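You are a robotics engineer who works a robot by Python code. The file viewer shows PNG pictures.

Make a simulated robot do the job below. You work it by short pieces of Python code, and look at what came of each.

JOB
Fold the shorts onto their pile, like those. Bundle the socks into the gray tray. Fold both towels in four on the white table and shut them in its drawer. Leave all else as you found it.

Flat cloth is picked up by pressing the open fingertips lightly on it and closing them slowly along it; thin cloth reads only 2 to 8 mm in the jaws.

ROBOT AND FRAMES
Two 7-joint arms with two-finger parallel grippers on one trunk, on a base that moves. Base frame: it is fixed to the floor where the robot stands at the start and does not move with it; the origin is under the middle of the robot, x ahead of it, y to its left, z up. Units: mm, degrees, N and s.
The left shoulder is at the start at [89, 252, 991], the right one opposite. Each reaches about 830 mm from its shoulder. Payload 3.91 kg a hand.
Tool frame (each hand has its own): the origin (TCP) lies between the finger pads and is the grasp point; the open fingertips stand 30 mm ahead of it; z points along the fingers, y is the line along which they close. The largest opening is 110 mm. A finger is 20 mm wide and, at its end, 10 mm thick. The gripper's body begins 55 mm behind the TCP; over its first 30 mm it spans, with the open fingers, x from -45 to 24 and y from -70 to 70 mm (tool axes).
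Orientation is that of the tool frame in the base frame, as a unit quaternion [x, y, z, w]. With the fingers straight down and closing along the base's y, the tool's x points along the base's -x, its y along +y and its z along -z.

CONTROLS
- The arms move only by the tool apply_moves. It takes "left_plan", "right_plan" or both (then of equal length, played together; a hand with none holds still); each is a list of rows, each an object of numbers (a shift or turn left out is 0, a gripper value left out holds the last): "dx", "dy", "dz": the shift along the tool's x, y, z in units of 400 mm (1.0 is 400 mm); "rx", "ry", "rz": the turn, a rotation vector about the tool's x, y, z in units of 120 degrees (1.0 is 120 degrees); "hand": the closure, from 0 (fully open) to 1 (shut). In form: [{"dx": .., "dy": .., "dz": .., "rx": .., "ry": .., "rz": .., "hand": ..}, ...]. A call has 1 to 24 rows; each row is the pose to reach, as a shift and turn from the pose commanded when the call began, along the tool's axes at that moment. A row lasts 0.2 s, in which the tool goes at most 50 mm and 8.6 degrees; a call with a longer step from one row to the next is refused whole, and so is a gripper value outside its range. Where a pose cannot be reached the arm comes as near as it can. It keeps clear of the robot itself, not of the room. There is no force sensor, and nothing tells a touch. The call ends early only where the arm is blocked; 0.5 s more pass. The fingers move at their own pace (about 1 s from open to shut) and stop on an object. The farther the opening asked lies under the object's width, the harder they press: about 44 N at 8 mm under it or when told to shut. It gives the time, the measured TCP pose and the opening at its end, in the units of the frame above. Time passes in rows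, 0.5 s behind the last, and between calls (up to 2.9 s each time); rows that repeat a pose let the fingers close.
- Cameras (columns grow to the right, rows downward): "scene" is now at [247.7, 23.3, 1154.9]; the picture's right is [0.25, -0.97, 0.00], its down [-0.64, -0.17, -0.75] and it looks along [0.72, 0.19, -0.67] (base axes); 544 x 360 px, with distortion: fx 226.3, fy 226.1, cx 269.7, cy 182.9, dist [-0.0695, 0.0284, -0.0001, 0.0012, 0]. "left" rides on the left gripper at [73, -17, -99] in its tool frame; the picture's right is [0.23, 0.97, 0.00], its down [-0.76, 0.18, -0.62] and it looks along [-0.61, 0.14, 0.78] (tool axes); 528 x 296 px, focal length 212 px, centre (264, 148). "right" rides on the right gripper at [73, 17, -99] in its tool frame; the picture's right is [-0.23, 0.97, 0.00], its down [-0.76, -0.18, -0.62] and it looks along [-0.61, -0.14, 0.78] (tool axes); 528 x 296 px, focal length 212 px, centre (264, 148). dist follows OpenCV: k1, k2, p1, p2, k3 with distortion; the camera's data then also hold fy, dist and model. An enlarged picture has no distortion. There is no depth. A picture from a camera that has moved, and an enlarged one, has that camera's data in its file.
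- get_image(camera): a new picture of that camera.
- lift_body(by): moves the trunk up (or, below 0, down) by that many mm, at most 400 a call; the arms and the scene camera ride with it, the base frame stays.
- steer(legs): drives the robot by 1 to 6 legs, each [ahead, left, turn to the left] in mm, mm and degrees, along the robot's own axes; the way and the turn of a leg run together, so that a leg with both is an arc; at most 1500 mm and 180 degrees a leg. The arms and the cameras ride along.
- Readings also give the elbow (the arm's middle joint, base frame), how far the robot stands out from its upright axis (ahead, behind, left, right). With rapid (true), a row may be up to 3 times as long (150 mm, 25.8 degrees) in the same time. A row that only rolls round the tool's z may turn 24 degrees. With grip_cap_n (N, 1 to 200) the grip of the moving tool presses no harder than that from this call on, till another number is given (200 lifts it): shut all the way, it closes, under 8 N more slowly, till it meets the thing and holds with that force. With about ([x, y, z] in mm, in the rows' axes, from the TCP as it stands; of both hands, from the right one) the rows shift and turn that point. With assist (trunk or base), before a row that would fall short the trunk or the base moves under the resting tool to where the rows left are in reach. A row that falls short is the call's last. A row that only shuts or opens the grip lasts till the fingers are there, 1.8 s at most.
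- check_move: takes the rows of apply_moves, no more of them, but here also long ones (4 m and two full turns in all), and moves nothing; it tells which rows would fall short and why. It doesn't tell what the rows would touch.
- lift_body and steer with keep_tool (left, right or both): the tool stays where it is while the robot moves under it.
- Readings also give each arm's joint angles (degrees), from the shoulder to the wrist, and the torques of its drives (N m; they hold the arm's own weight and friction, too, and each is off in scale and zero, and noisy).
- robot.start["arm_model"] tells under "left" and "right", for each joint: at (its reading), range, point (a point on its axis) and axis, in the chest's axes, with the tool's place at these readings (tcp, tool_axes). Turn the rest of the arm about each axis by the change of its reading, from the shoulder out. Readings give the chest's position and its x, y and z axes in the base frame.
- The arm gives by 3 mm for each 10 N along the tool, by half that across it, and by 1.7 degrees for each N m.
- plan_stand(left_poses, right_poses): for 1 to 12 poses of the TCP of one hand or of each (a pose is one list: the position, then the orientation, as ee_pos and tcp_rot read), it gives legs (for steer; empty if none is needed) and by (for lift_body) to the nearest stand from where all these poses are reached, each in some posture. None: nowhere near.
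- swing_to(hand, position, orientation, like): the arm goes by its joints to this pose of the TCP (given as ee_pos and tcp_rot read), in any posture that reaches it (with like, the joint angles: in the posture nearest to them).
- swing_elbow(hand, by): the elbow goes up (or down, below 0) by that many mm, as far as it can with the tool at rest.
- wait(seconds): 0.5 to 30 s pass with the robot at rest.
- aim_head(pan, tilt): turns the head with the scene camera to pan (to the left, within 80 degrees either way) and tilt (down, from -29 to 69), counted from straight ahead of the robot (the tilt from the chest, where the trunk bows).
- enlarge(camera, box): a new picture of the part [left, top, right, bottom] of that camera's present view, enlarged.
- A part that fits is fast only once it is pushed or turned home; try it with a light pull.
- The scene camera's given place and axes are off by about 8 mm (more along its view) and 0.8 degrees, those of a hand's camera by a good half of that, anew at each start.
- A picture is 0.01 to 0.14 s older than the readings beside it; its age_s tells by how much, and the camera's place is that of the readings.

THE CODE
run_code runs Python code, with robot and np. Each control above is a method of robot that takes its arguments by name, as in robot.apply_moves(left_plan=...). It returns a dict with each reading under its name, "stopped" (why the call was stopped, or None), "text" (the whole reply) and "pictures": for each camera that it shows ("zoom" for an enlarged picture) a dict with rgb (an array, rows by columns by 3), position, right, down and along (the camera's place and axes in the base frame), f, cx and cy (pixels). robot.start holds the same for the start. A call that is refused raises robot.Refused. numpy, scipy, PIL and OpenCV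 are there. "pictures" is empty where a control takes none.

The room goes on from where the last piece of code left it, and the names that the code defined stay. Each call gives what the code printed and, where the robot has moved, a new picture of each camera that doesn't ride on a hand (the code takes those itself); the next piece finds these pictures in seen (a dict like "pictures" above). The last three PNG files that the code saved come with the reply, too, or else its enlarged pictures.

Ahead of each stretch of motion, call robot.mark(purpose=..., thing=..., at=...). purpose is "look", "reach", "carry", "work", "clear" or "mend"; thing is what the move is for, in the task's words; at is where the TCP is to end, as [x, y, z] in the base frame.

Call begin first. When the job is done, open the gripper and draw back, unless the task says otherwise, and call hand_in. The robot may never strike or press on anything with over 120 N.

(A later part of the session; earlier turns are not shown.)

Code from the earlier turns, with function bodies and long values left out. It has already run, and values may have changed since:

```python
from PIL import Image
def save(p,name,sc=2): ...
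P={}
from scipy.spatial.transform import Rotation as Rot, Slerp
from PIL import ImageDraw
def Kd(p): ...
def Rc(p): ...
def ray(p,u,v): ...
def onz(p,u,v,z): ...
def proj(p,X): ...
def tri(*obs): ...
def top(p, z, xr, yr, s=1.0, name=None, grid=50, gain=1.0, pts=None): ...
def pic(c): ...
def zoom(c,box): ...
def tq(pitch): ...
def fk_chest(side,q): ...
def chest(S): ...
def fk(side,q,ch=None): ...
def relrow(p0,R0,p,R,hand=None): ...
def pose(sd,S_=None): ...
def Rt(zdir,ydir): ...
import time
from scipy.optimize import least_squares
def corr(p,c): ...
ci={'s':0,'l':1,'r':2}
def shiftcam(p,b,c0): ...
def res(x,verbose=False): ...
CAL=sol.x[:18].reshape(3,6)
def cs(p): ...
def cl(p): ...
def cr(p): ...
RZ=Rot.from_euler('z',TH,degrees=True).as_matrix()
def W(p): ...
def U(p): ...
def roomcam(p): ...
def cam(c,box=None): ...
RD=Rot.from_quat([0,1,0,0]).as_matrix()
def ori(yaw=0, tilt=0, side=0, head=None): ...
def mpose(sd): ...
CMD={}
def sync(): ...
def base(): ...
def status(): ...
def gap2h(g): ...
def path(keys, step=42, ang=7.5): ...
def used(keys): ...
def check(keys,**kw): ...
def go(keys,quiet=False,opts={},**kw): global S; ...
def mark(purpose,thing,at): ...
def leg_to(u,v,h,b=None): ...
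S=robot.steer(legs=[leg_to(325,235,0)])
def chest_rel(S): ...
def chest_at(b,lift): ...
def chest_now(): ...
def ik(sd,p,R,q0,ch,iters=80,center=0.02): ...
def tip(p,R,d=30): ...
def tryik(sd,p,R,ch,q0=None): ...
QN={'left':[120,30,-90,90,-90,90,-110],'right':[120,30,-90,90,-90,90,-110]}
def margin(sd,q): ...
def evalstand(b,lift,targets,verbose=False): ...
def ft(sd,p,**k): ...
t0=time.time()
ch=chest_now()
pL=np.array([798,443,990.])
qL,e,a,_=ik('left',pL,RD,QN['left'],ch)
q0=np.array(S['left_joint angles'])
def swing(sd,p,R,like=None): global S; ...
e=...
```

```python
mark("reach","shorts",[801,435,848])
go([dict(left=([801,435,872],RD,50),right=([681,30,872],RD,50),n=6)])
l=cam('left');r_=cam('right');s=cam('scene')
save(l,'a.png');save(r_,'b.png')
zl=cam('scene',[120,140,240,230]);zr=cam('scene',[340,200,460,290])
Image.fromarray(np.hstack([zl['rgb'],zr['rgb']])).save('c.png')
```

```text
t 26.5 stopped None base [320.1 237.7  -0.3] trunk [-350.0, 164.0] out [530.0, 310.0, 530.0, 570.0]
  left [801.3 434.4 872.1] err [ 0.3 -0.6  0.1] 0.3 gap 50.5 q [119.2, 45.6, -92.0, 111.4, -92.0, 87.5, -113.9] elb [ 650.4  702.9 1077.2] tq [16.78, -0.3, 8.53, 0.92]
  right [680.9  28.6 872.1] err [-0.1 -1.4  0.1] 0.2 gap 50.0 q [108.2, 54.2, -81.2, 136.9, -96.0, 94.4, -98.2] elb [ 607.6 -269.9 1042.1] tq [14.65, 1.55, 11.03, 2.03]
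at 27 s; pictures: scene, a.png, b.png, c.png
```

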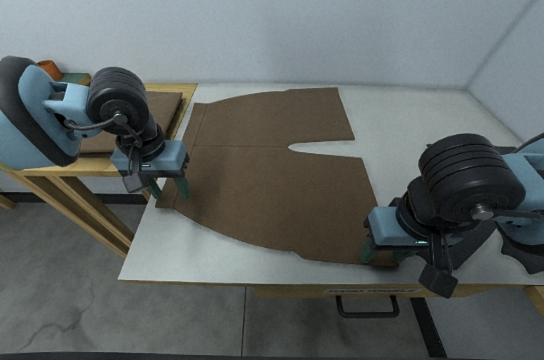

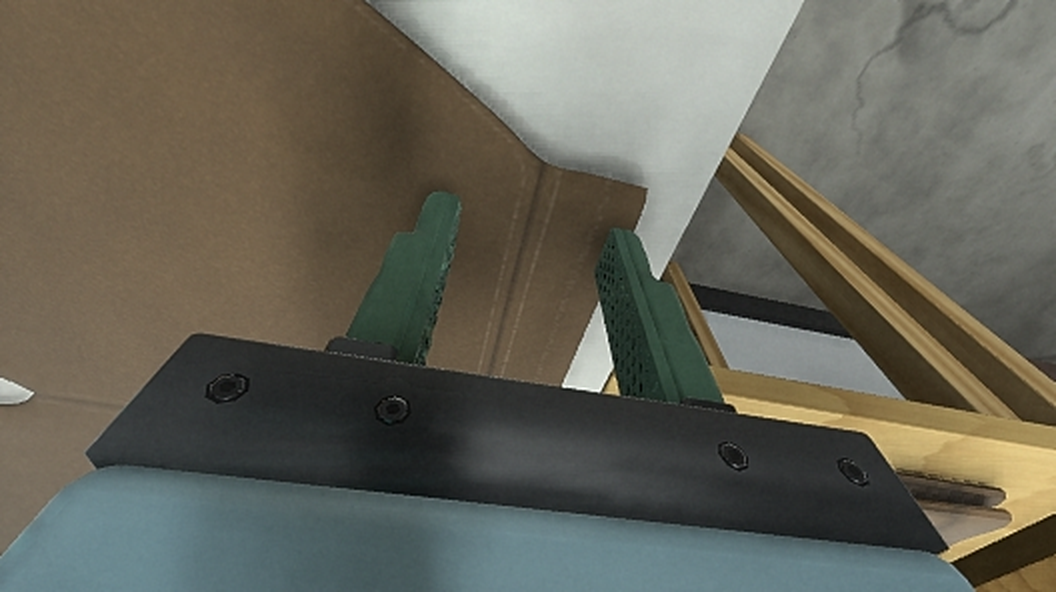

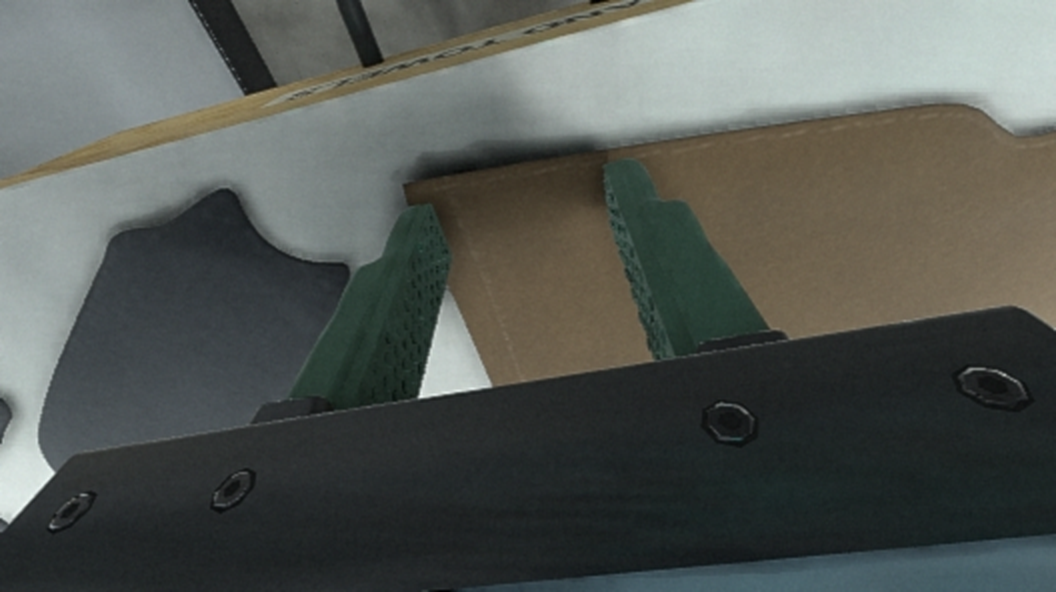

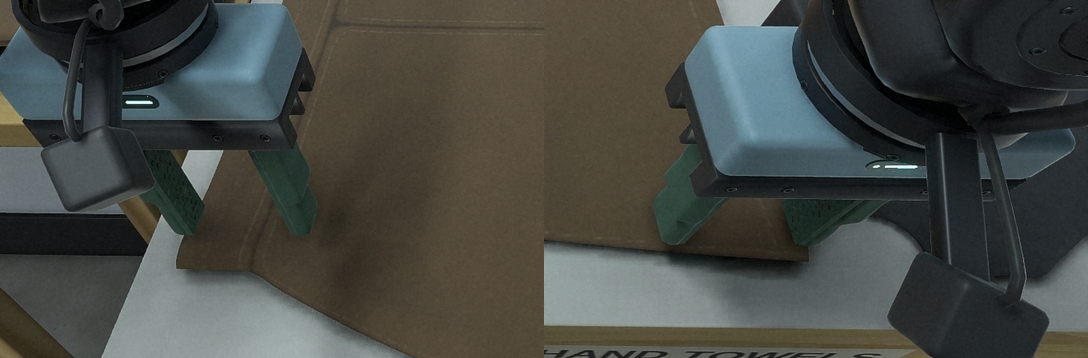

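```python
def overlay(p,sides,name=None,sc=2,extra=None,drop=None):
    I=Image.fromarray(p['rgb']).resize((p['rgb'].shape[1]*sc,p['rgb'].shape[0]*sc),Image.LANCZOS);D=ImageDraw.Draw(I)
    for sd in sides:
        pp,R=mpose(sd);g=S[sd+'_finger_gap']
        for sg in (-1,1):
            for dz,col in [(0,(255,0,0))]+([(drop,(255,255,0))] if drop else []):
                c=[pp+R@np.array([x,sg*y,30])-[0,0,dz] for x,y in [(-10,g/2),(10,g/2),(10,g/2+10),(-10,g/2+10),(-10,g/2)]]
                D.line([tuple((q+.5)*sc) for q in proj(p,c)],fill=col)
    for e in (extra or []):
        q=(proj(p,e)[0]+.5)*sc; D.ellipse([q[0]-3,q[1]-3,q[0]+3,q[1]+3],outline=(0,255,255))
    if name:I.save(name)
    return np.array(I)
overlay(l,['left'],'a.png',drop=20);overlay(r_,['right'],'b.png',drop=20)
Image.fromarray(np.hstack([overlay(zl,['left'],sc=1),overlay(zr,['right'],sc=1)])).save('c.png')
print(tri((l,647/2,188/2),(zl,177,268)),tri((l,544/2,163/2),(zl,251,271)))
print(tri((r_,404/2,184/2),(zr,808-544,262)), tri((r_,228/2,188/2),(s,528,274)))
```

```text
(array([779.8, 466.3, 834.2]), [1.4, 1.4]) (array([779.5, 428. , 832.8]), [1.2, 1.2])
(array([666.9,  -8.8, 820.6]), [1.8, 1.8]) (array([ 511.7,  354.3, 1337. ]), [11.5, 11.5])
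at 27 s; pictures: a.png, b.png, c.png
```

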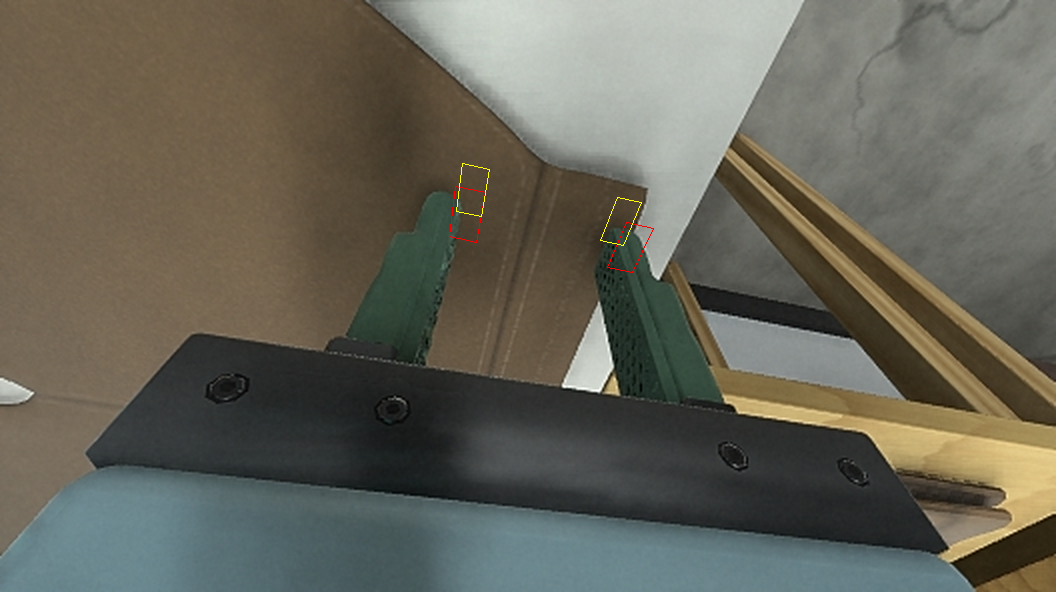

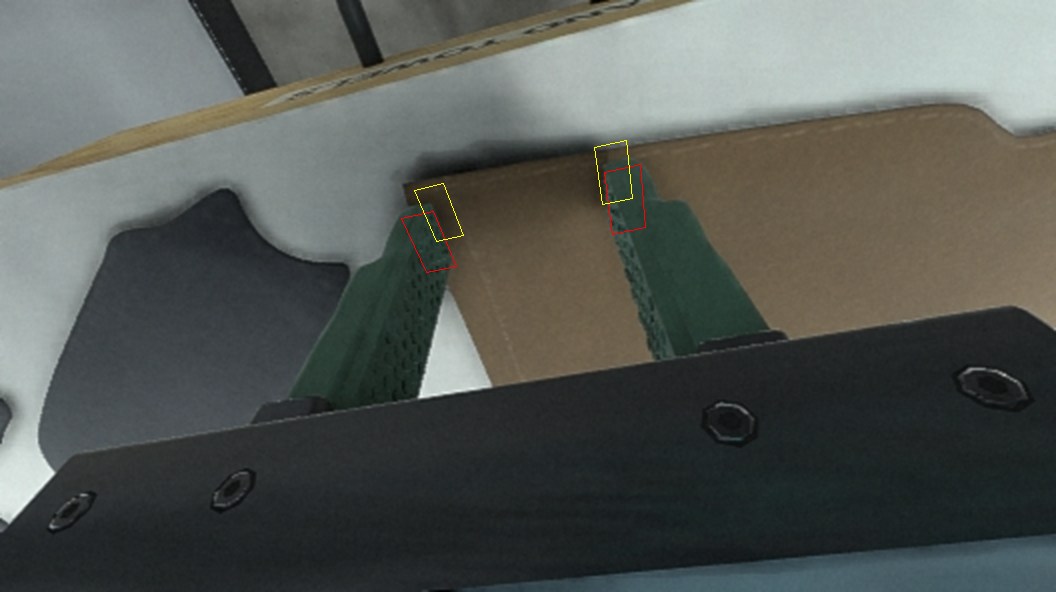

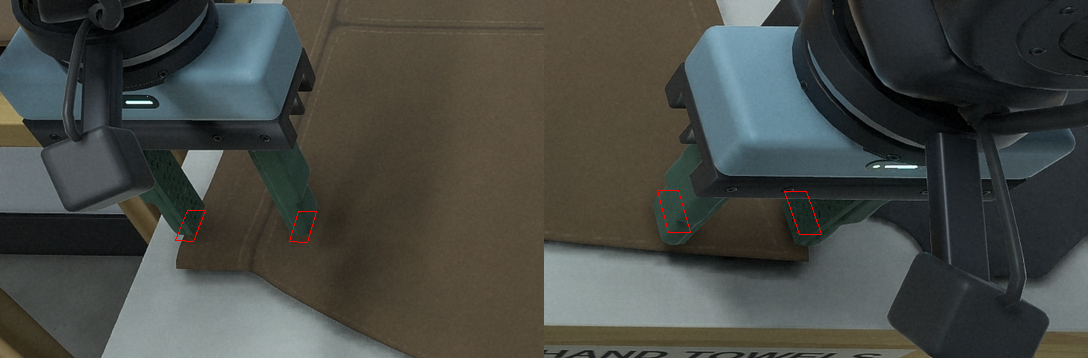

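```python
def fitcam(sd,raw_list):
    k=ci[sd[0]]; c0=CAL[k].copy()
    def f(c):
        out=[]
        for raw,pp,R,g,pts in raw_list:
            q=corr(raw,c)
            for (x,sg),(u,v) in pts.items():
                out+=list(proj(q,pp+R@np.array([x,sg*g/2,29.5]))[0]-np.array([u/2-.25,v/2-.25]))
        return np.r_[out,(c[:3]-c0[:3])/0.15,(c[3:]-c0[3:])/8]
    so=least_squares(f,c0); print(sd,so.x.round(2).tolist(),np.abs(so.fun).max()); CAL[k]=so.x
fitcam('left',[(pic('left'),*pose('left'),50.2,{(9,-1):(461,198),(9,1):(611,230),(-9,1):(595,275)}),(P['l0'],*pose('left',robot.start),110,{(9,-1):(366,177),(-9,-1):(367,222),(9,1):(693,244),(-9,1):(670,286)})])
fitcam('right',[(pic('right'),*pose('right'),50,{(9,-1):(433,206),(-9,-1):(451,258),(9,1):(605,163)}),(P['r0'],*pose('right',robot.start),110,{(9,-1):(343,227),(-9,-1):(367,272),(9,1):(714,141),(-9,1):(711,200)})])
l=cam('left');r_=cam('right')
print(onz(l,647/2,188/2,822),onz(l,544/2,163/2,822),onz(r_,404/2,184/2,822))
mark("reach","shorts",[801,435,848])
go([dict(left=([801,435,854],),right=([683,32,854],),n=2),dict(left=([801,435,848],),right=([683,32,848],),n=2)])
```

```text
left [-0.22, -0.24, 0.05, -0.19, -0.78, 0.74] 2.5308088684013086
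right [0.26, 0.31, 0.61, 1.67, 4.03, 19.74] 1.854912831495426
[783.8 473.7 822. ] [783.3 434.6 822. ] [671.  -10.2 822. ]
t 27.6 stopped None base [320.1 237.7  -0.3] trunk [-350.0, 164.0] out [530.0, 310.0, 530.0, 570.0]
  left [800.6 434.4 849.8] err [-0.4 -0.6  1.8] 0.3 gap 50.5 q [116.8, 45.4, -93.1, 110.8, -94.5, 85.5, -114.0] elb [ 650.3  702.1 1066. ] tq [15.76, -0.25, 7.18, 0.3]
  right [682.9  30.9 854.8] err [-0.1 -1.1  6.8] 0.5 gap 50.0 q [106.0, 53.4, -82.6, 136.0, -99.6, 93.4, -98.3] elb [ 609.2 -267.1 1033.1] tq [9.21, 0.28, 6.0, 2.3]
at 28 s; pictures: scene
```

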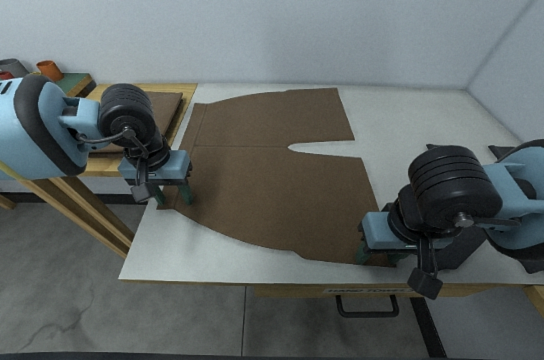

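```python
mark("reach","shorts",[801,417,847])
go([dict(left=([801,435,847],),right=([683,32,851.5],),n=1),
    dict(left=([801,417,847],None,0),right=([683,50,851.5],None,0),n=9),dict(left=(None,),right=(None,),n=2)])
save(cam('left'),'a.png');save(cam('right'),'b.png')
zl=cam('scene',[130,160,230,226]);zr=cam('scene',[330,220,430,286])
Image.fromarray(np.hstack([zl['rgb'],zr['rgb']])).save('c.png')
```

```text
t 30.0 stopped None base [320.1 237.7  -0.3] trunk [-350.0, 164.0] out [530.0, 310.0, 520.0, 550.0]
  left [801.6 416.4 849.6] err [ 0.6 -0.6  2.6] 0.3 gap 2.5 q [117.4, 42.5, -94.1, 110.3, -94.6, 85.1, -111.8] elb [ 660.9  688.6 1069.1] tq [14.43, -1.08, 6.86, 1.36]
  right [683.1  48.1 855.2] err [ 0.1 -1.9  3.7] 0.6 gap 3.5 q [105.9, 50.1, -82.6, 135.4, -100.0, 93.9, -95.6] elb [ 621.9 -253.8 1029. ] tq [11.6, 0.72, 7.7, 2.85]
at 30 s; pictures: scene, a.png, b.png, c.png
```

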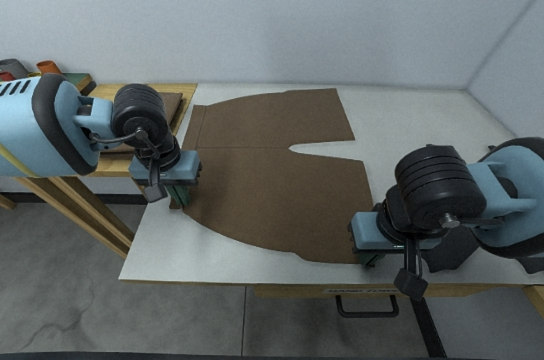

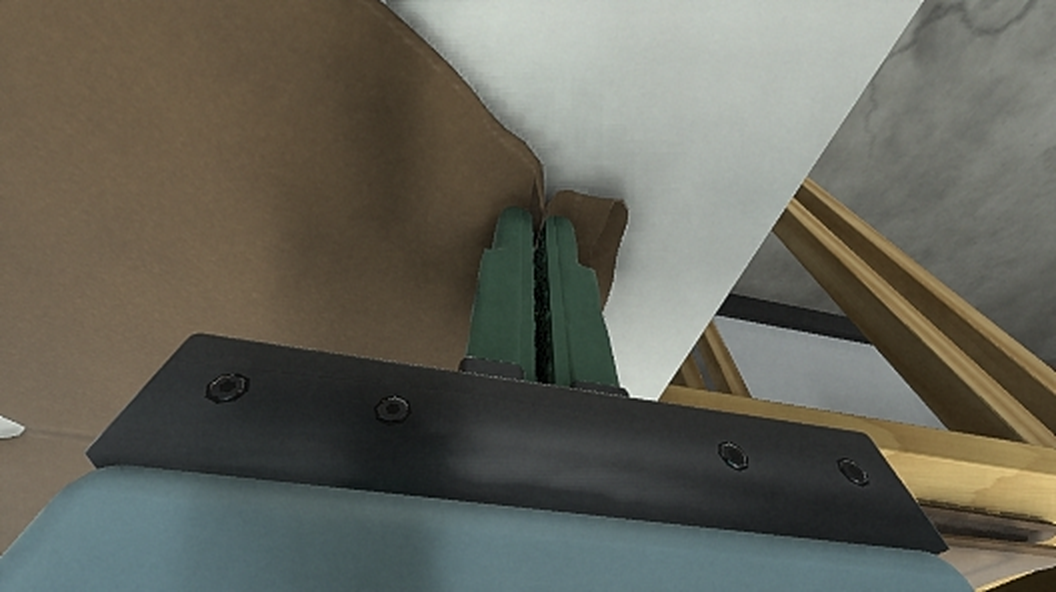

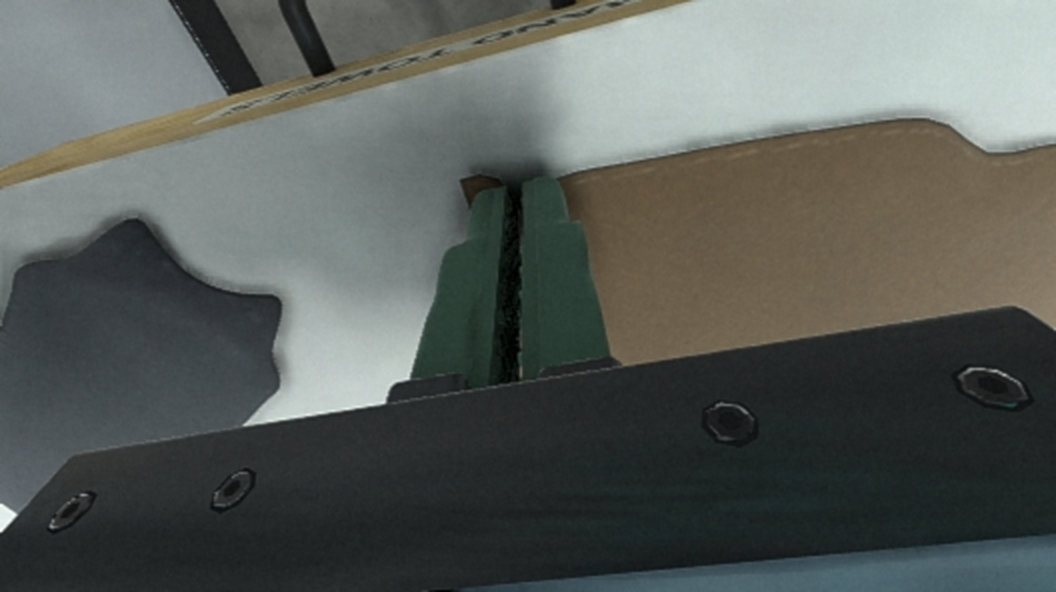

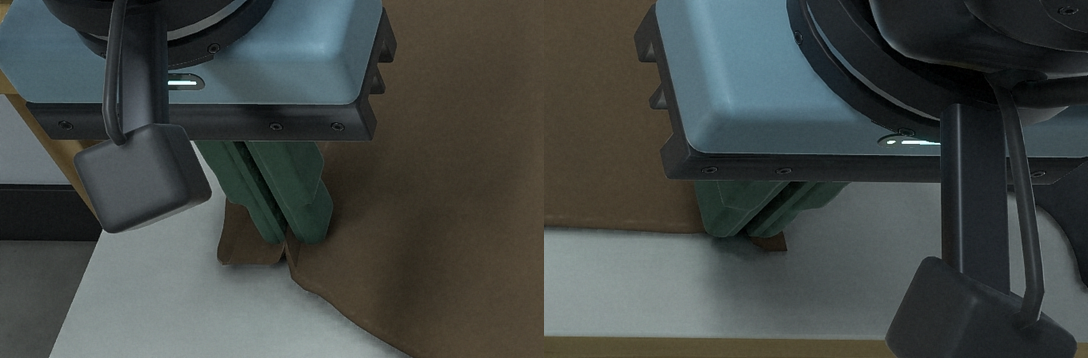

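```python
s=cam('scene'); top(s,821,(550,1400),(-200,700),0.8,'b.png',gain=1.4)
UC=983
def arc(R,th,v,k=0.97): return np.array([UC-k*R*np.cos(np.radians(th)),v,822+k*R*np.sin(np.radians(th))])
keys=[]
for f in [0.15,0.35,0.55,0.75,1.0]:
    keys.append(dict(left=(tip(arc(182,55*f,417),RD),),right=(tip(arc(300,70*f,50)+[0,0,4],RD),),step=30))
if check(keys):
    mark("work","shorts",keys[-1]['right'][0]); go(keys)
save(cam('scene'),'a.png')
```

```text
14 rows: every row is in reach
t 33.3 stopped None base [320.1 237.7  -0.3] trunk [-350.0, 164.0] out [620.0, 310.0, 480.0, 450.0]
  left [882.2 416.  996.5] err [ 0.4 -1.  -0.1] 0.3 gap 2.5 q [130.2, 34.0, -86.7, 88.1, -82.6, 98.8, -124.8] elb [ 683.9  647.7 1135.9] tq [20.55, -0.14, 8.03, -0.05]
  right [ 883.8   49.2 1129.1] err [ 0.3 -0.8 -0.4] 0.1 gap 3.5 q [146.0, 28.4, -89.7, 74.2, -71.3, 107.5, -131.3] elb [ 670.8 -149.7 1217. ] tq [22.09, 0.18, 11.63, 0.13]
at 33 s; pictures: scene, b.png, a.png
```

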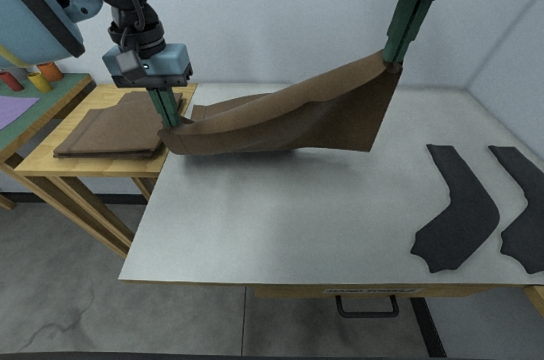

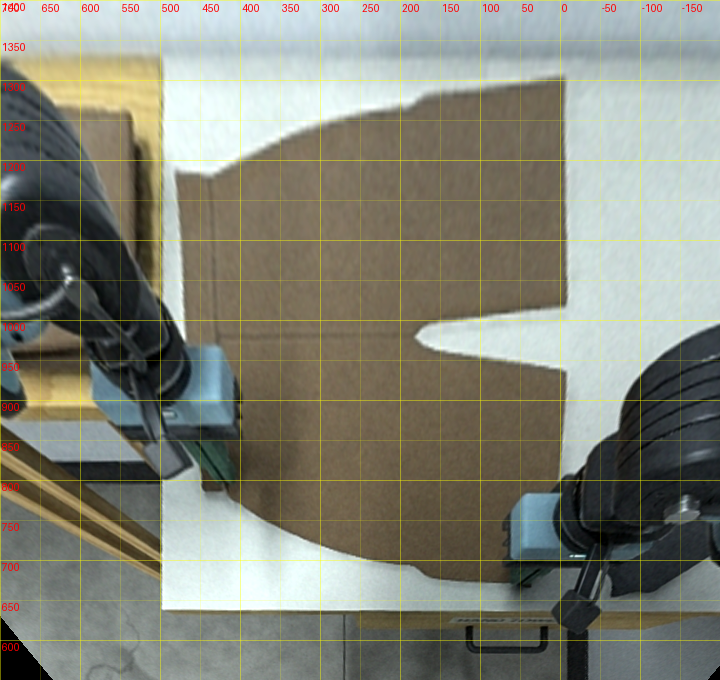

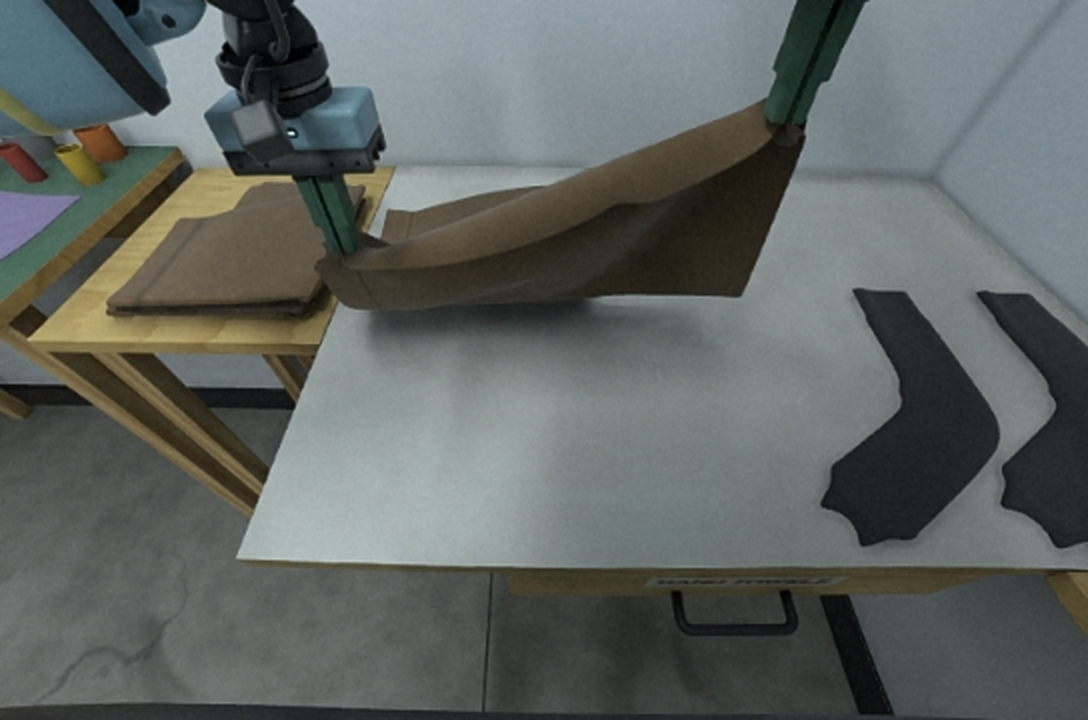

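```python
mark("work","shorts",[1084,50,1129])
S=robot.steer(legs=[leg_to(522,238,0)]); sync(); status()
s=cam('scene'); save(s,'a.png'); save(cam('left'),'b.png'); save(cam('right'),'c.png')
```

```text
t 35.6 stopped None base [523.3 235.8   0.5] trunk [-350.0, 164.0] out [620.0, 310.0, 480.0, 450.0]
  left [1082.5  422.6  996.6] err [0. 0. 0.] 0.0 gap 2.5 q [130.2, 34.0, -86.8, 88.2, -82.6, 98.8, -124.7] elb [ 883.2  652.3 1136.1] tq [19.68, -0.87, 8.14, -0.19]
  right [1086.9   54.9 1129. ] err [0. 0. 0.] 0.0 gap 3.5 q [146.0, 28.5, -89.6, 74.3, -71.3, 107.5, -131.3] elb [ 875.7 -145.7 1216.8] tq [22.07, -0.96, 12.02, -0.35]
at 37 s; pictures: scene, a.png, b.png, c.png
```

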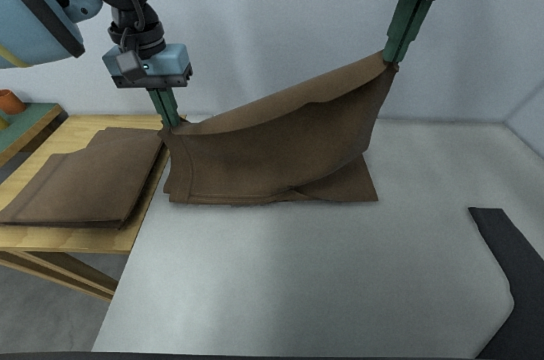

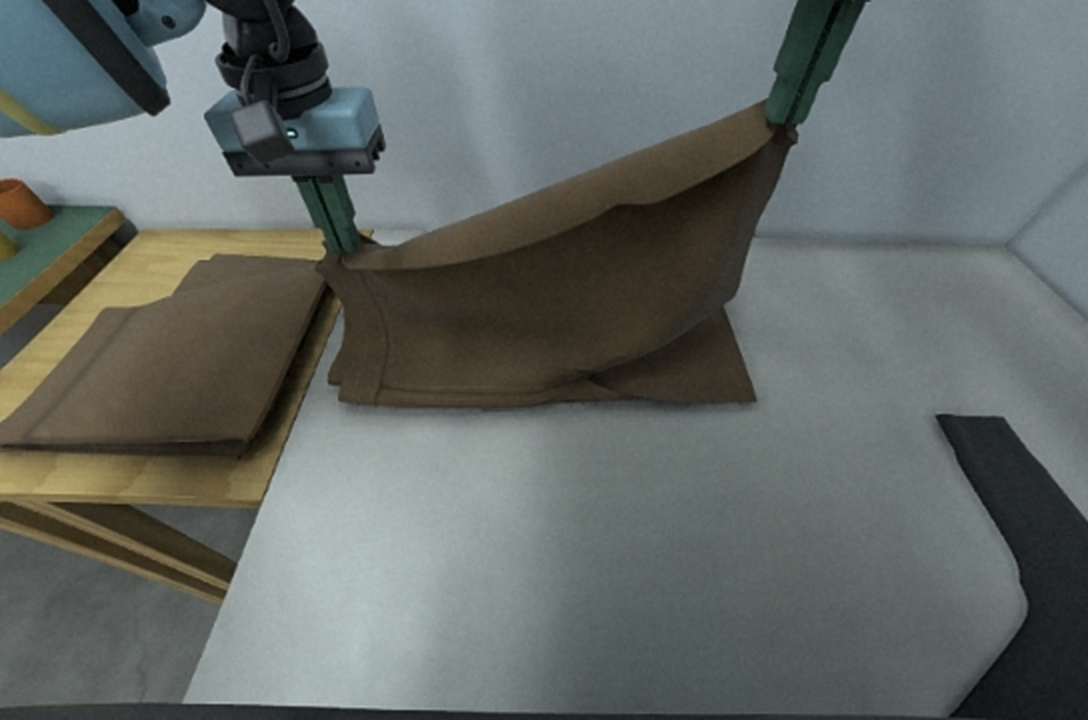

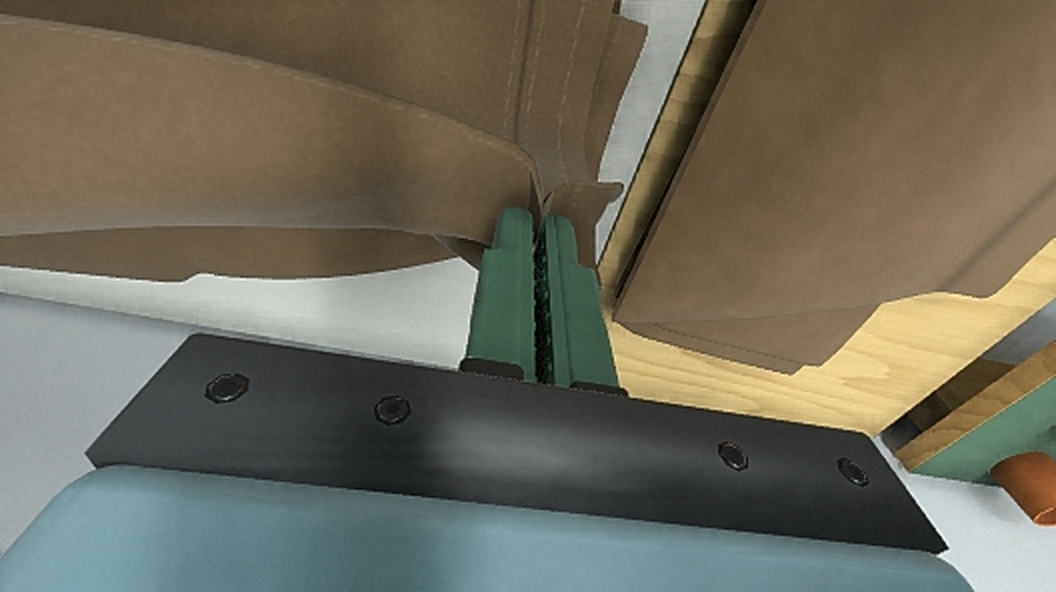

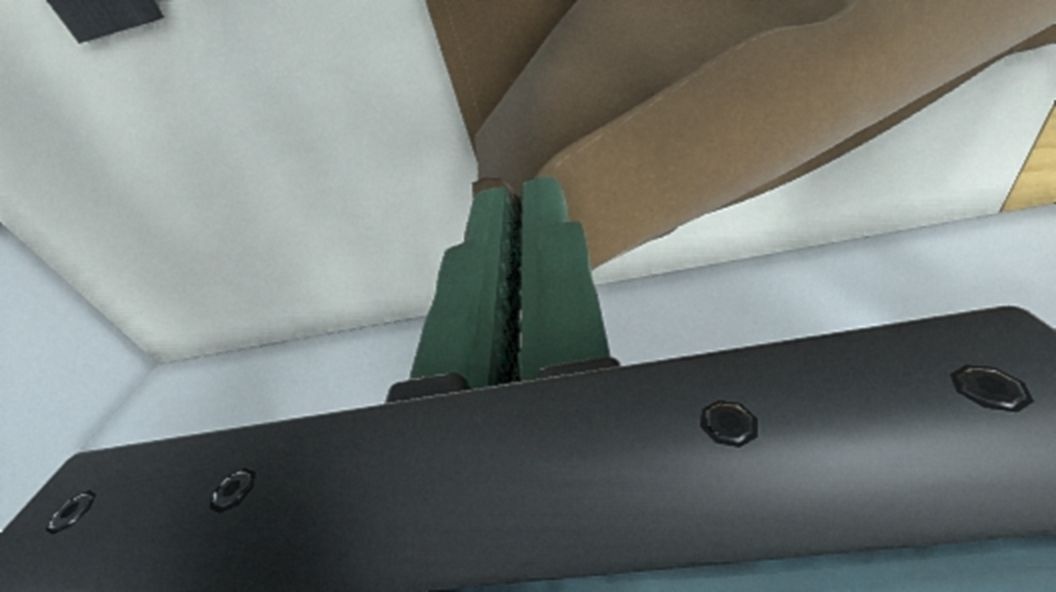

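```python
l=cam('left');r_=cam('right')
a=top(s,821,(900,1400),(-100,600),0.78,'a.png',gain=1.5)
top(l,821,(900,1400),(-100,600),0.78,'b.png',gain=1.2)
a=np.hstack([np.array(Image.open('a.png')),np.array(Image.open('b.png'))]);Image.fromarray(a).save('a.png')
save(cam('scene',[150,140,270,220]),'b.png',2)
save(cam('scene',[260,130,400,220]),'c.png',2)
```

```text
at 37 s; pictures: a.png, b.png, c.png
```

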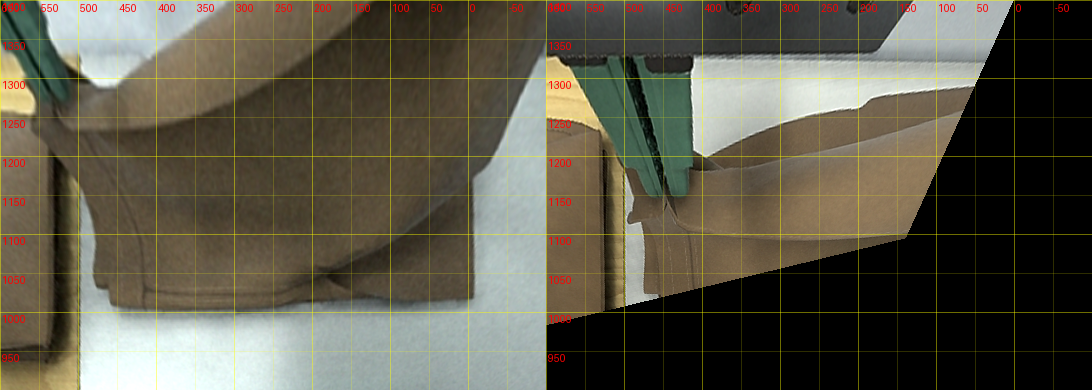

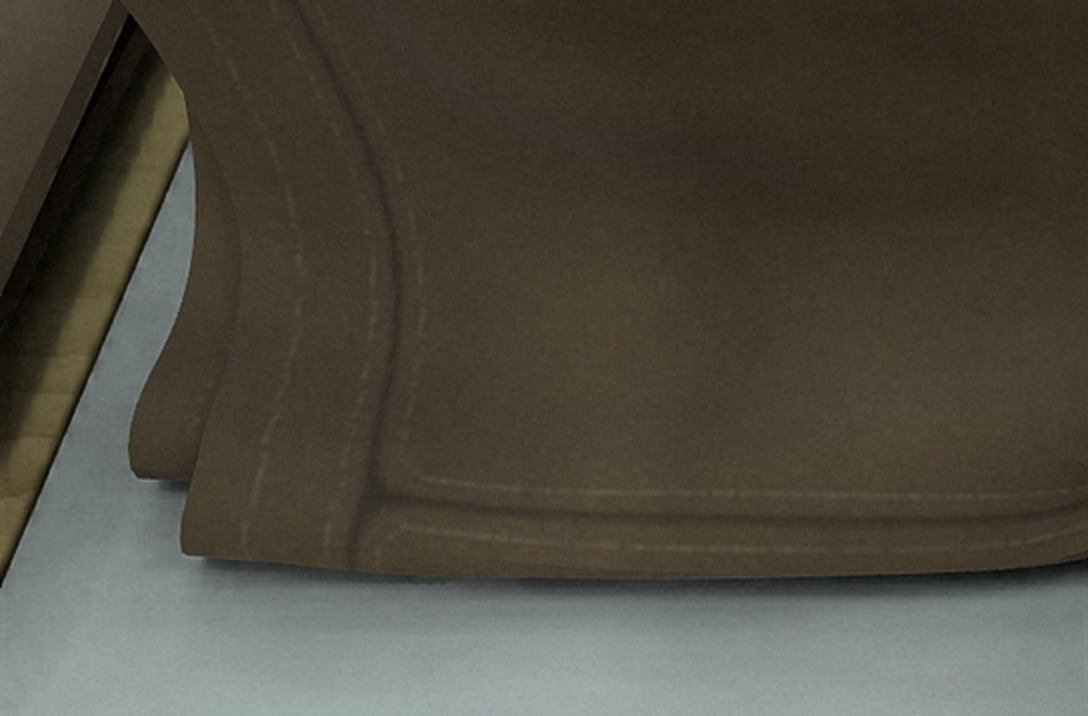

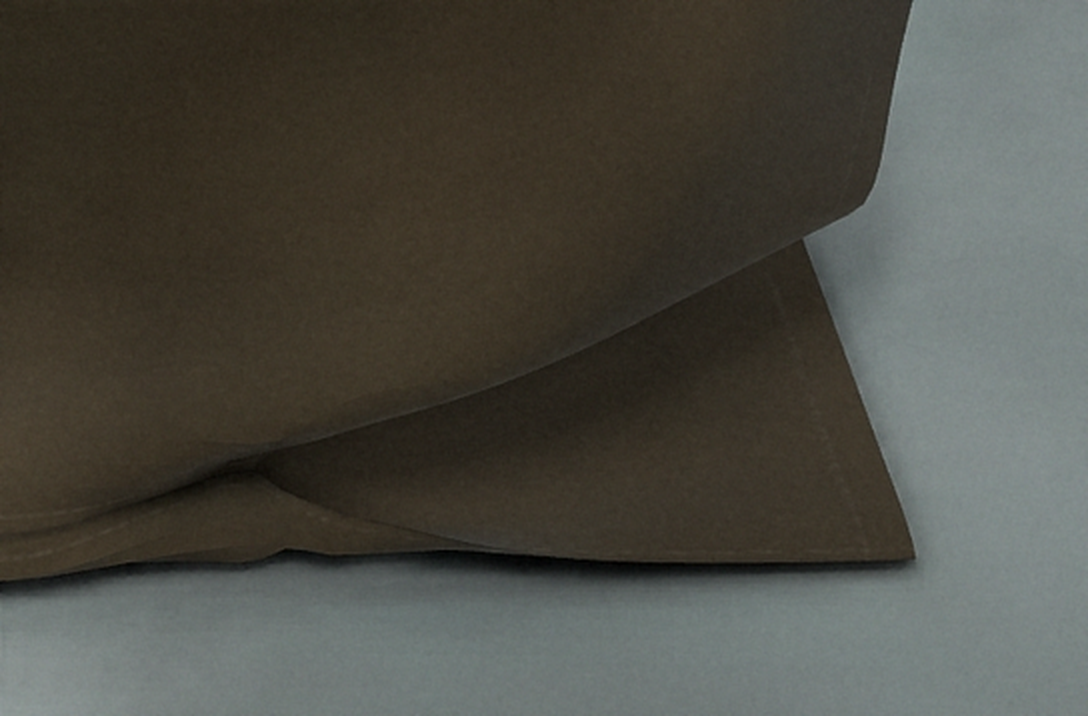

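```python
def T(p,gap=None,**k):
    R=ori(**k); return (tip(p,R),R,gap)
keys=[dict(left=T([1105,422,935]),right=T([1165,53,1015],tilt=5),step=30),
      dict(left=T([1125,422,885]),right=T([1225,50,920],tilt=12),step=30),
      dict(left=T([1137,422,838]),right=T([1255,47,843],tilt=15),step=25)]
if check(keys):
    mark("work","shorts",keys[-1]['right'][0]); go(keys)
s=cam('scene');save(cam('scene',[140,90,400,230]),'a.png',2); save(cam('left'),'b.png'); save(cam('right'),'c.png')
```

```text
12 rows: every row is in reach
t 40.0 stopped None base [523.5 235.8   0.5] trunk [-350.0, 164.0] out [750.0, 310.0, 450.0, 400.0]
  left [1137.5  421.9  867.8] err [ 0.5 -0.1 -0.2] 0.3 gap 2.5 q [118.3, 28.1, -90.9, 74.2, -91.6, 87.6, -134.2] elb [ 902.5  620.6 1072.8] tq [20.66, -0.13, 7.59, 0.63]
  right [1247.6   47.5  872.2] err [0.4 0.5 0.2] 0.4 gap 3.8 q [120.5, 18.5, -96.4, 50.6, -94.2, 72.0, -146.4] elb [ 923.8  -91.1 1080.9] tq [25.63, 1.48, 10.32, 1.12]
at 40 s; pictures: scene, a.png, b.png, c.png
```

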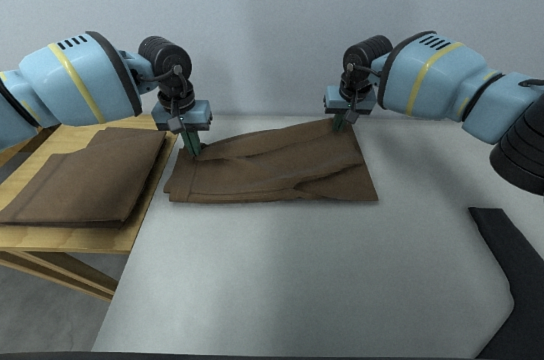

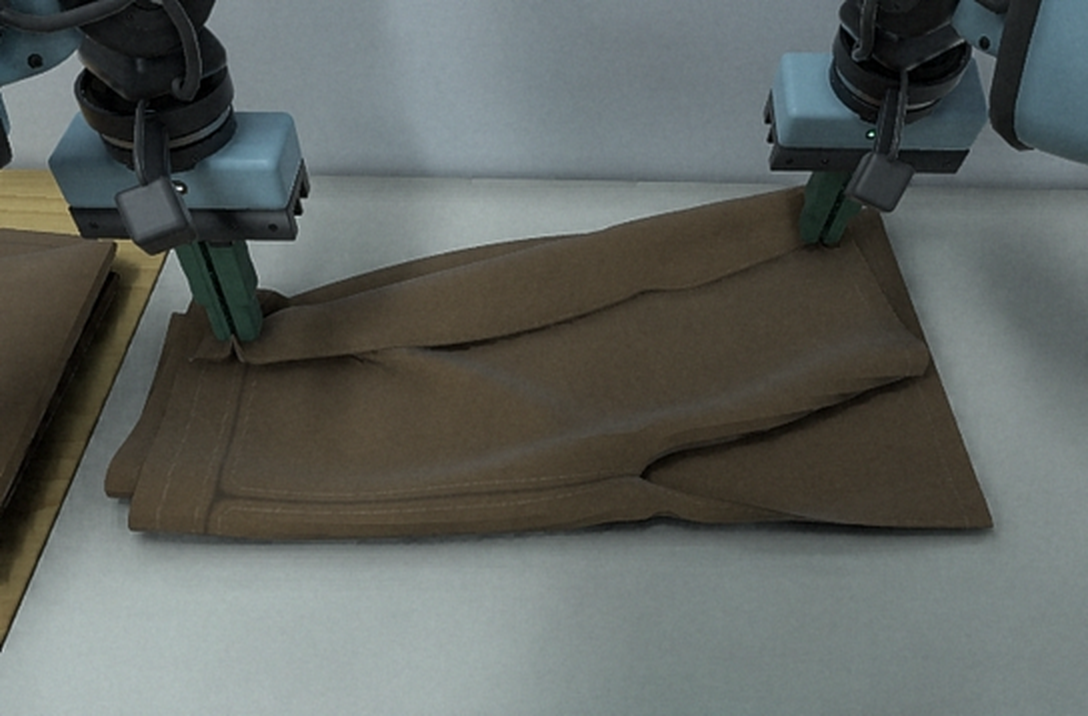

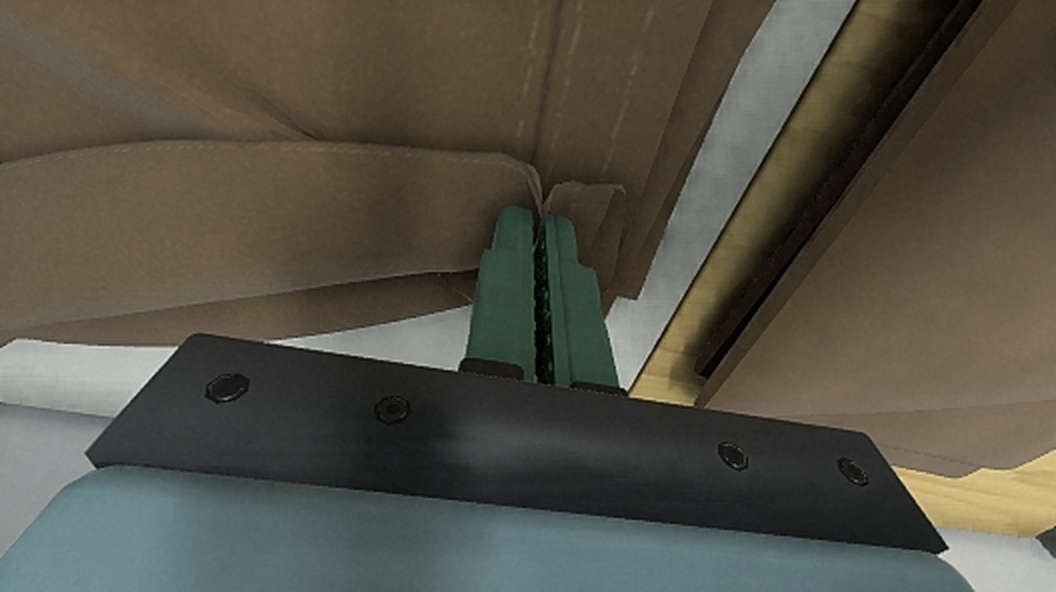

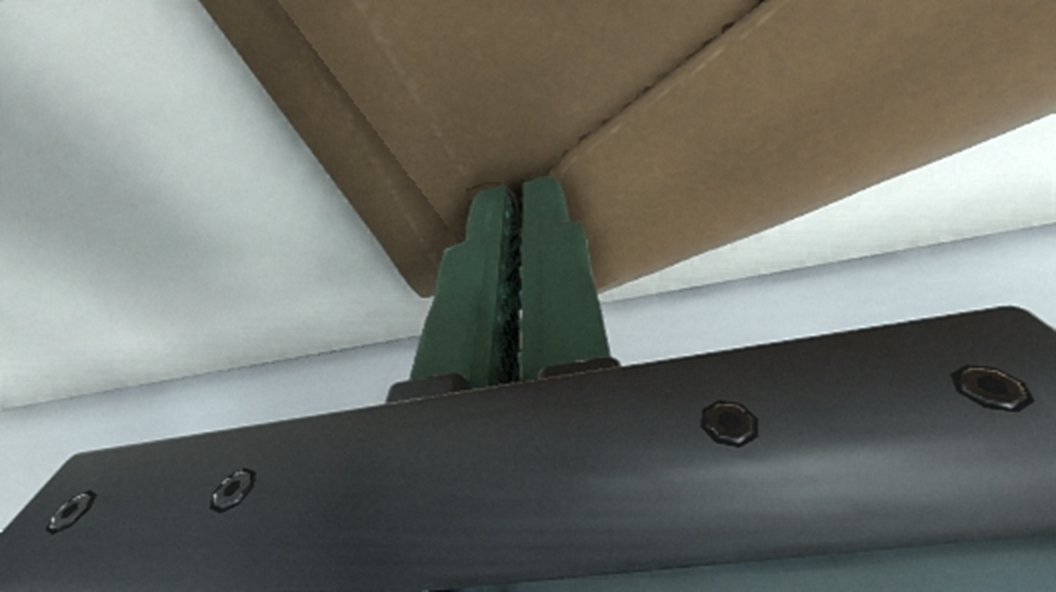

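```python
z=cam('scene',[140,90,400,230]); top(z,828,(930,1360),(-60,540),1.7,'a.png',gain=1.7)
save(cam('scene',[280,140,390,212]),'b.png',2)
```

```text
at 40 s; pictures: a.png, b.png
```

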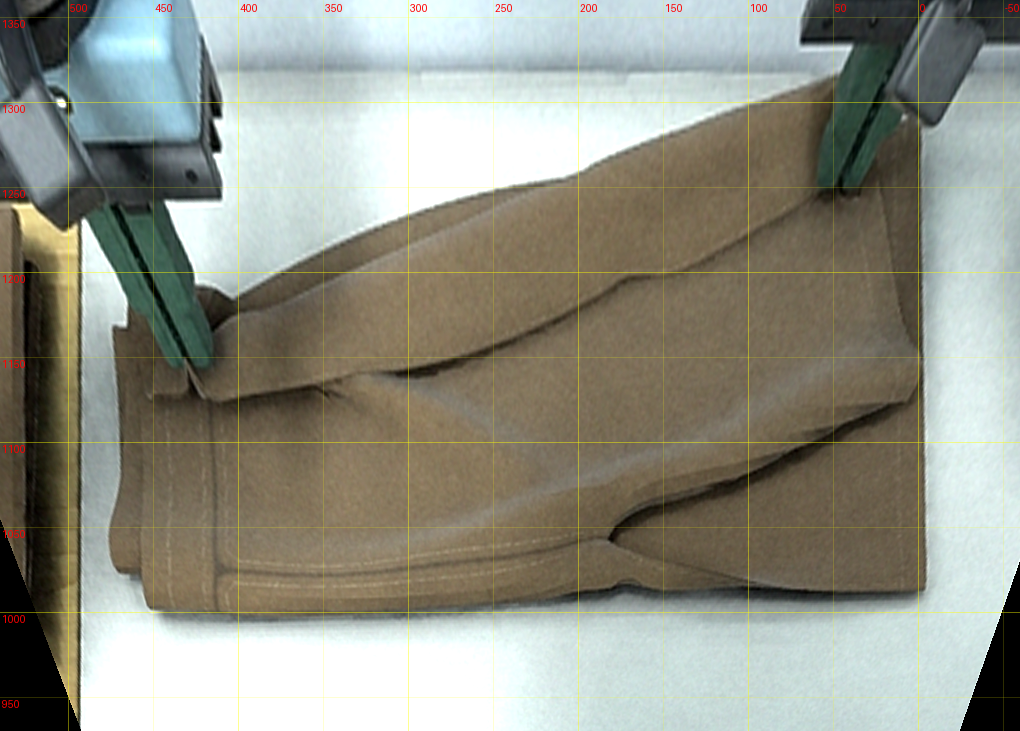

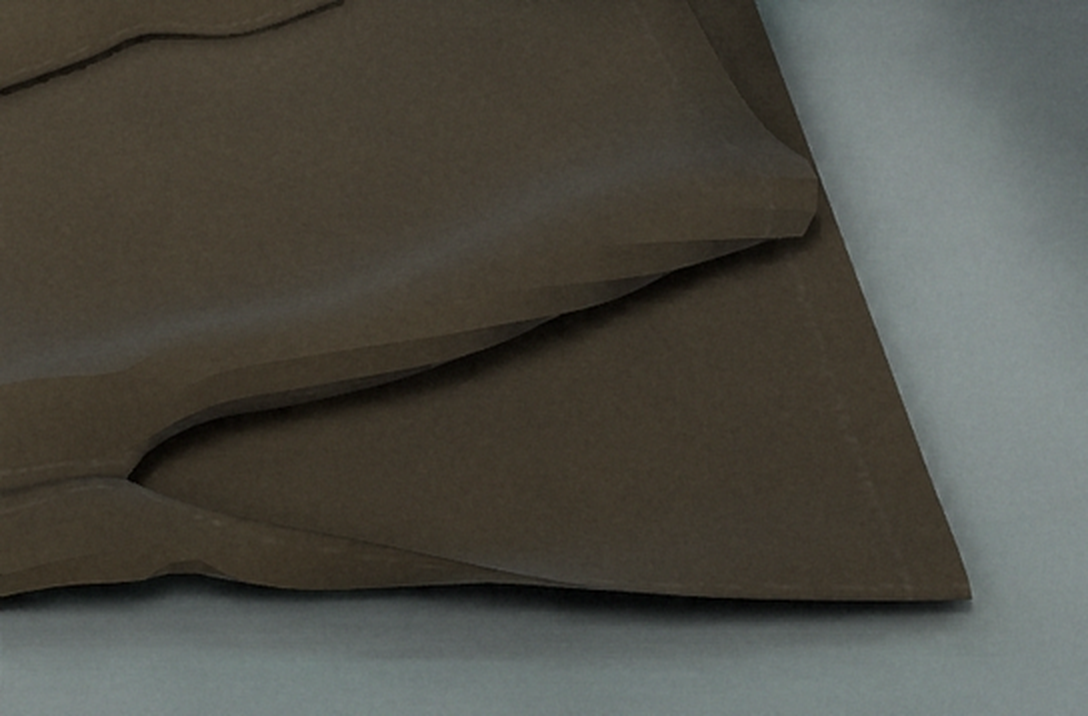

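```python
keys=[dict(left=T([1090,424,905]),right=T([1190,48,950],tilt=10),step=35),
      dict(left=T([1020,426,950]),right=T([1080,48,1040],tilt=3),step=35),
      dict(left=T([935,426,958]),right=T([945,48,1066],tilt=0),step=35)]
if check(keys):
    mark("mend","shorts",keys[-1]['right'][0]); go(keys)
save(cam('scene',[110,60,430,270]),'a.png',2); save(cam('left'),'b.png'); save(cam('right'),'c.png')
```

```text
12 rows: every row is in reach
t 42.9 stopped None base [523.5 235.8   0.5] trunk [-350.0, 164.0] out [470.0, 310.0, 540.0, 530.0]
  left [934.5 425.4 988. ] err [-0.5 -0.6 -0. ] 0.2 gap 2.5 q [130.6, 47.4, -83.8, 123.4, -77.1, 97.4, -102.9] elb [ 837.5  715.4 1131.2] tq [14.54, -0.94, 8.01, -1.2]
  right [ 945.1   47.4 1095.7] err [ 0.1 -0.6 -0.3] 0.5 gap 3.8 q [148.2, 44.8, -86.9, 112.9, -63.1, 102.1, -108.0] elb [ 826.3 -227.4 1205.9] tq [16.07, -2.17, 11.99, -1.06]
at 44 s; pictures: scene, a.png, b.png, c.png
```

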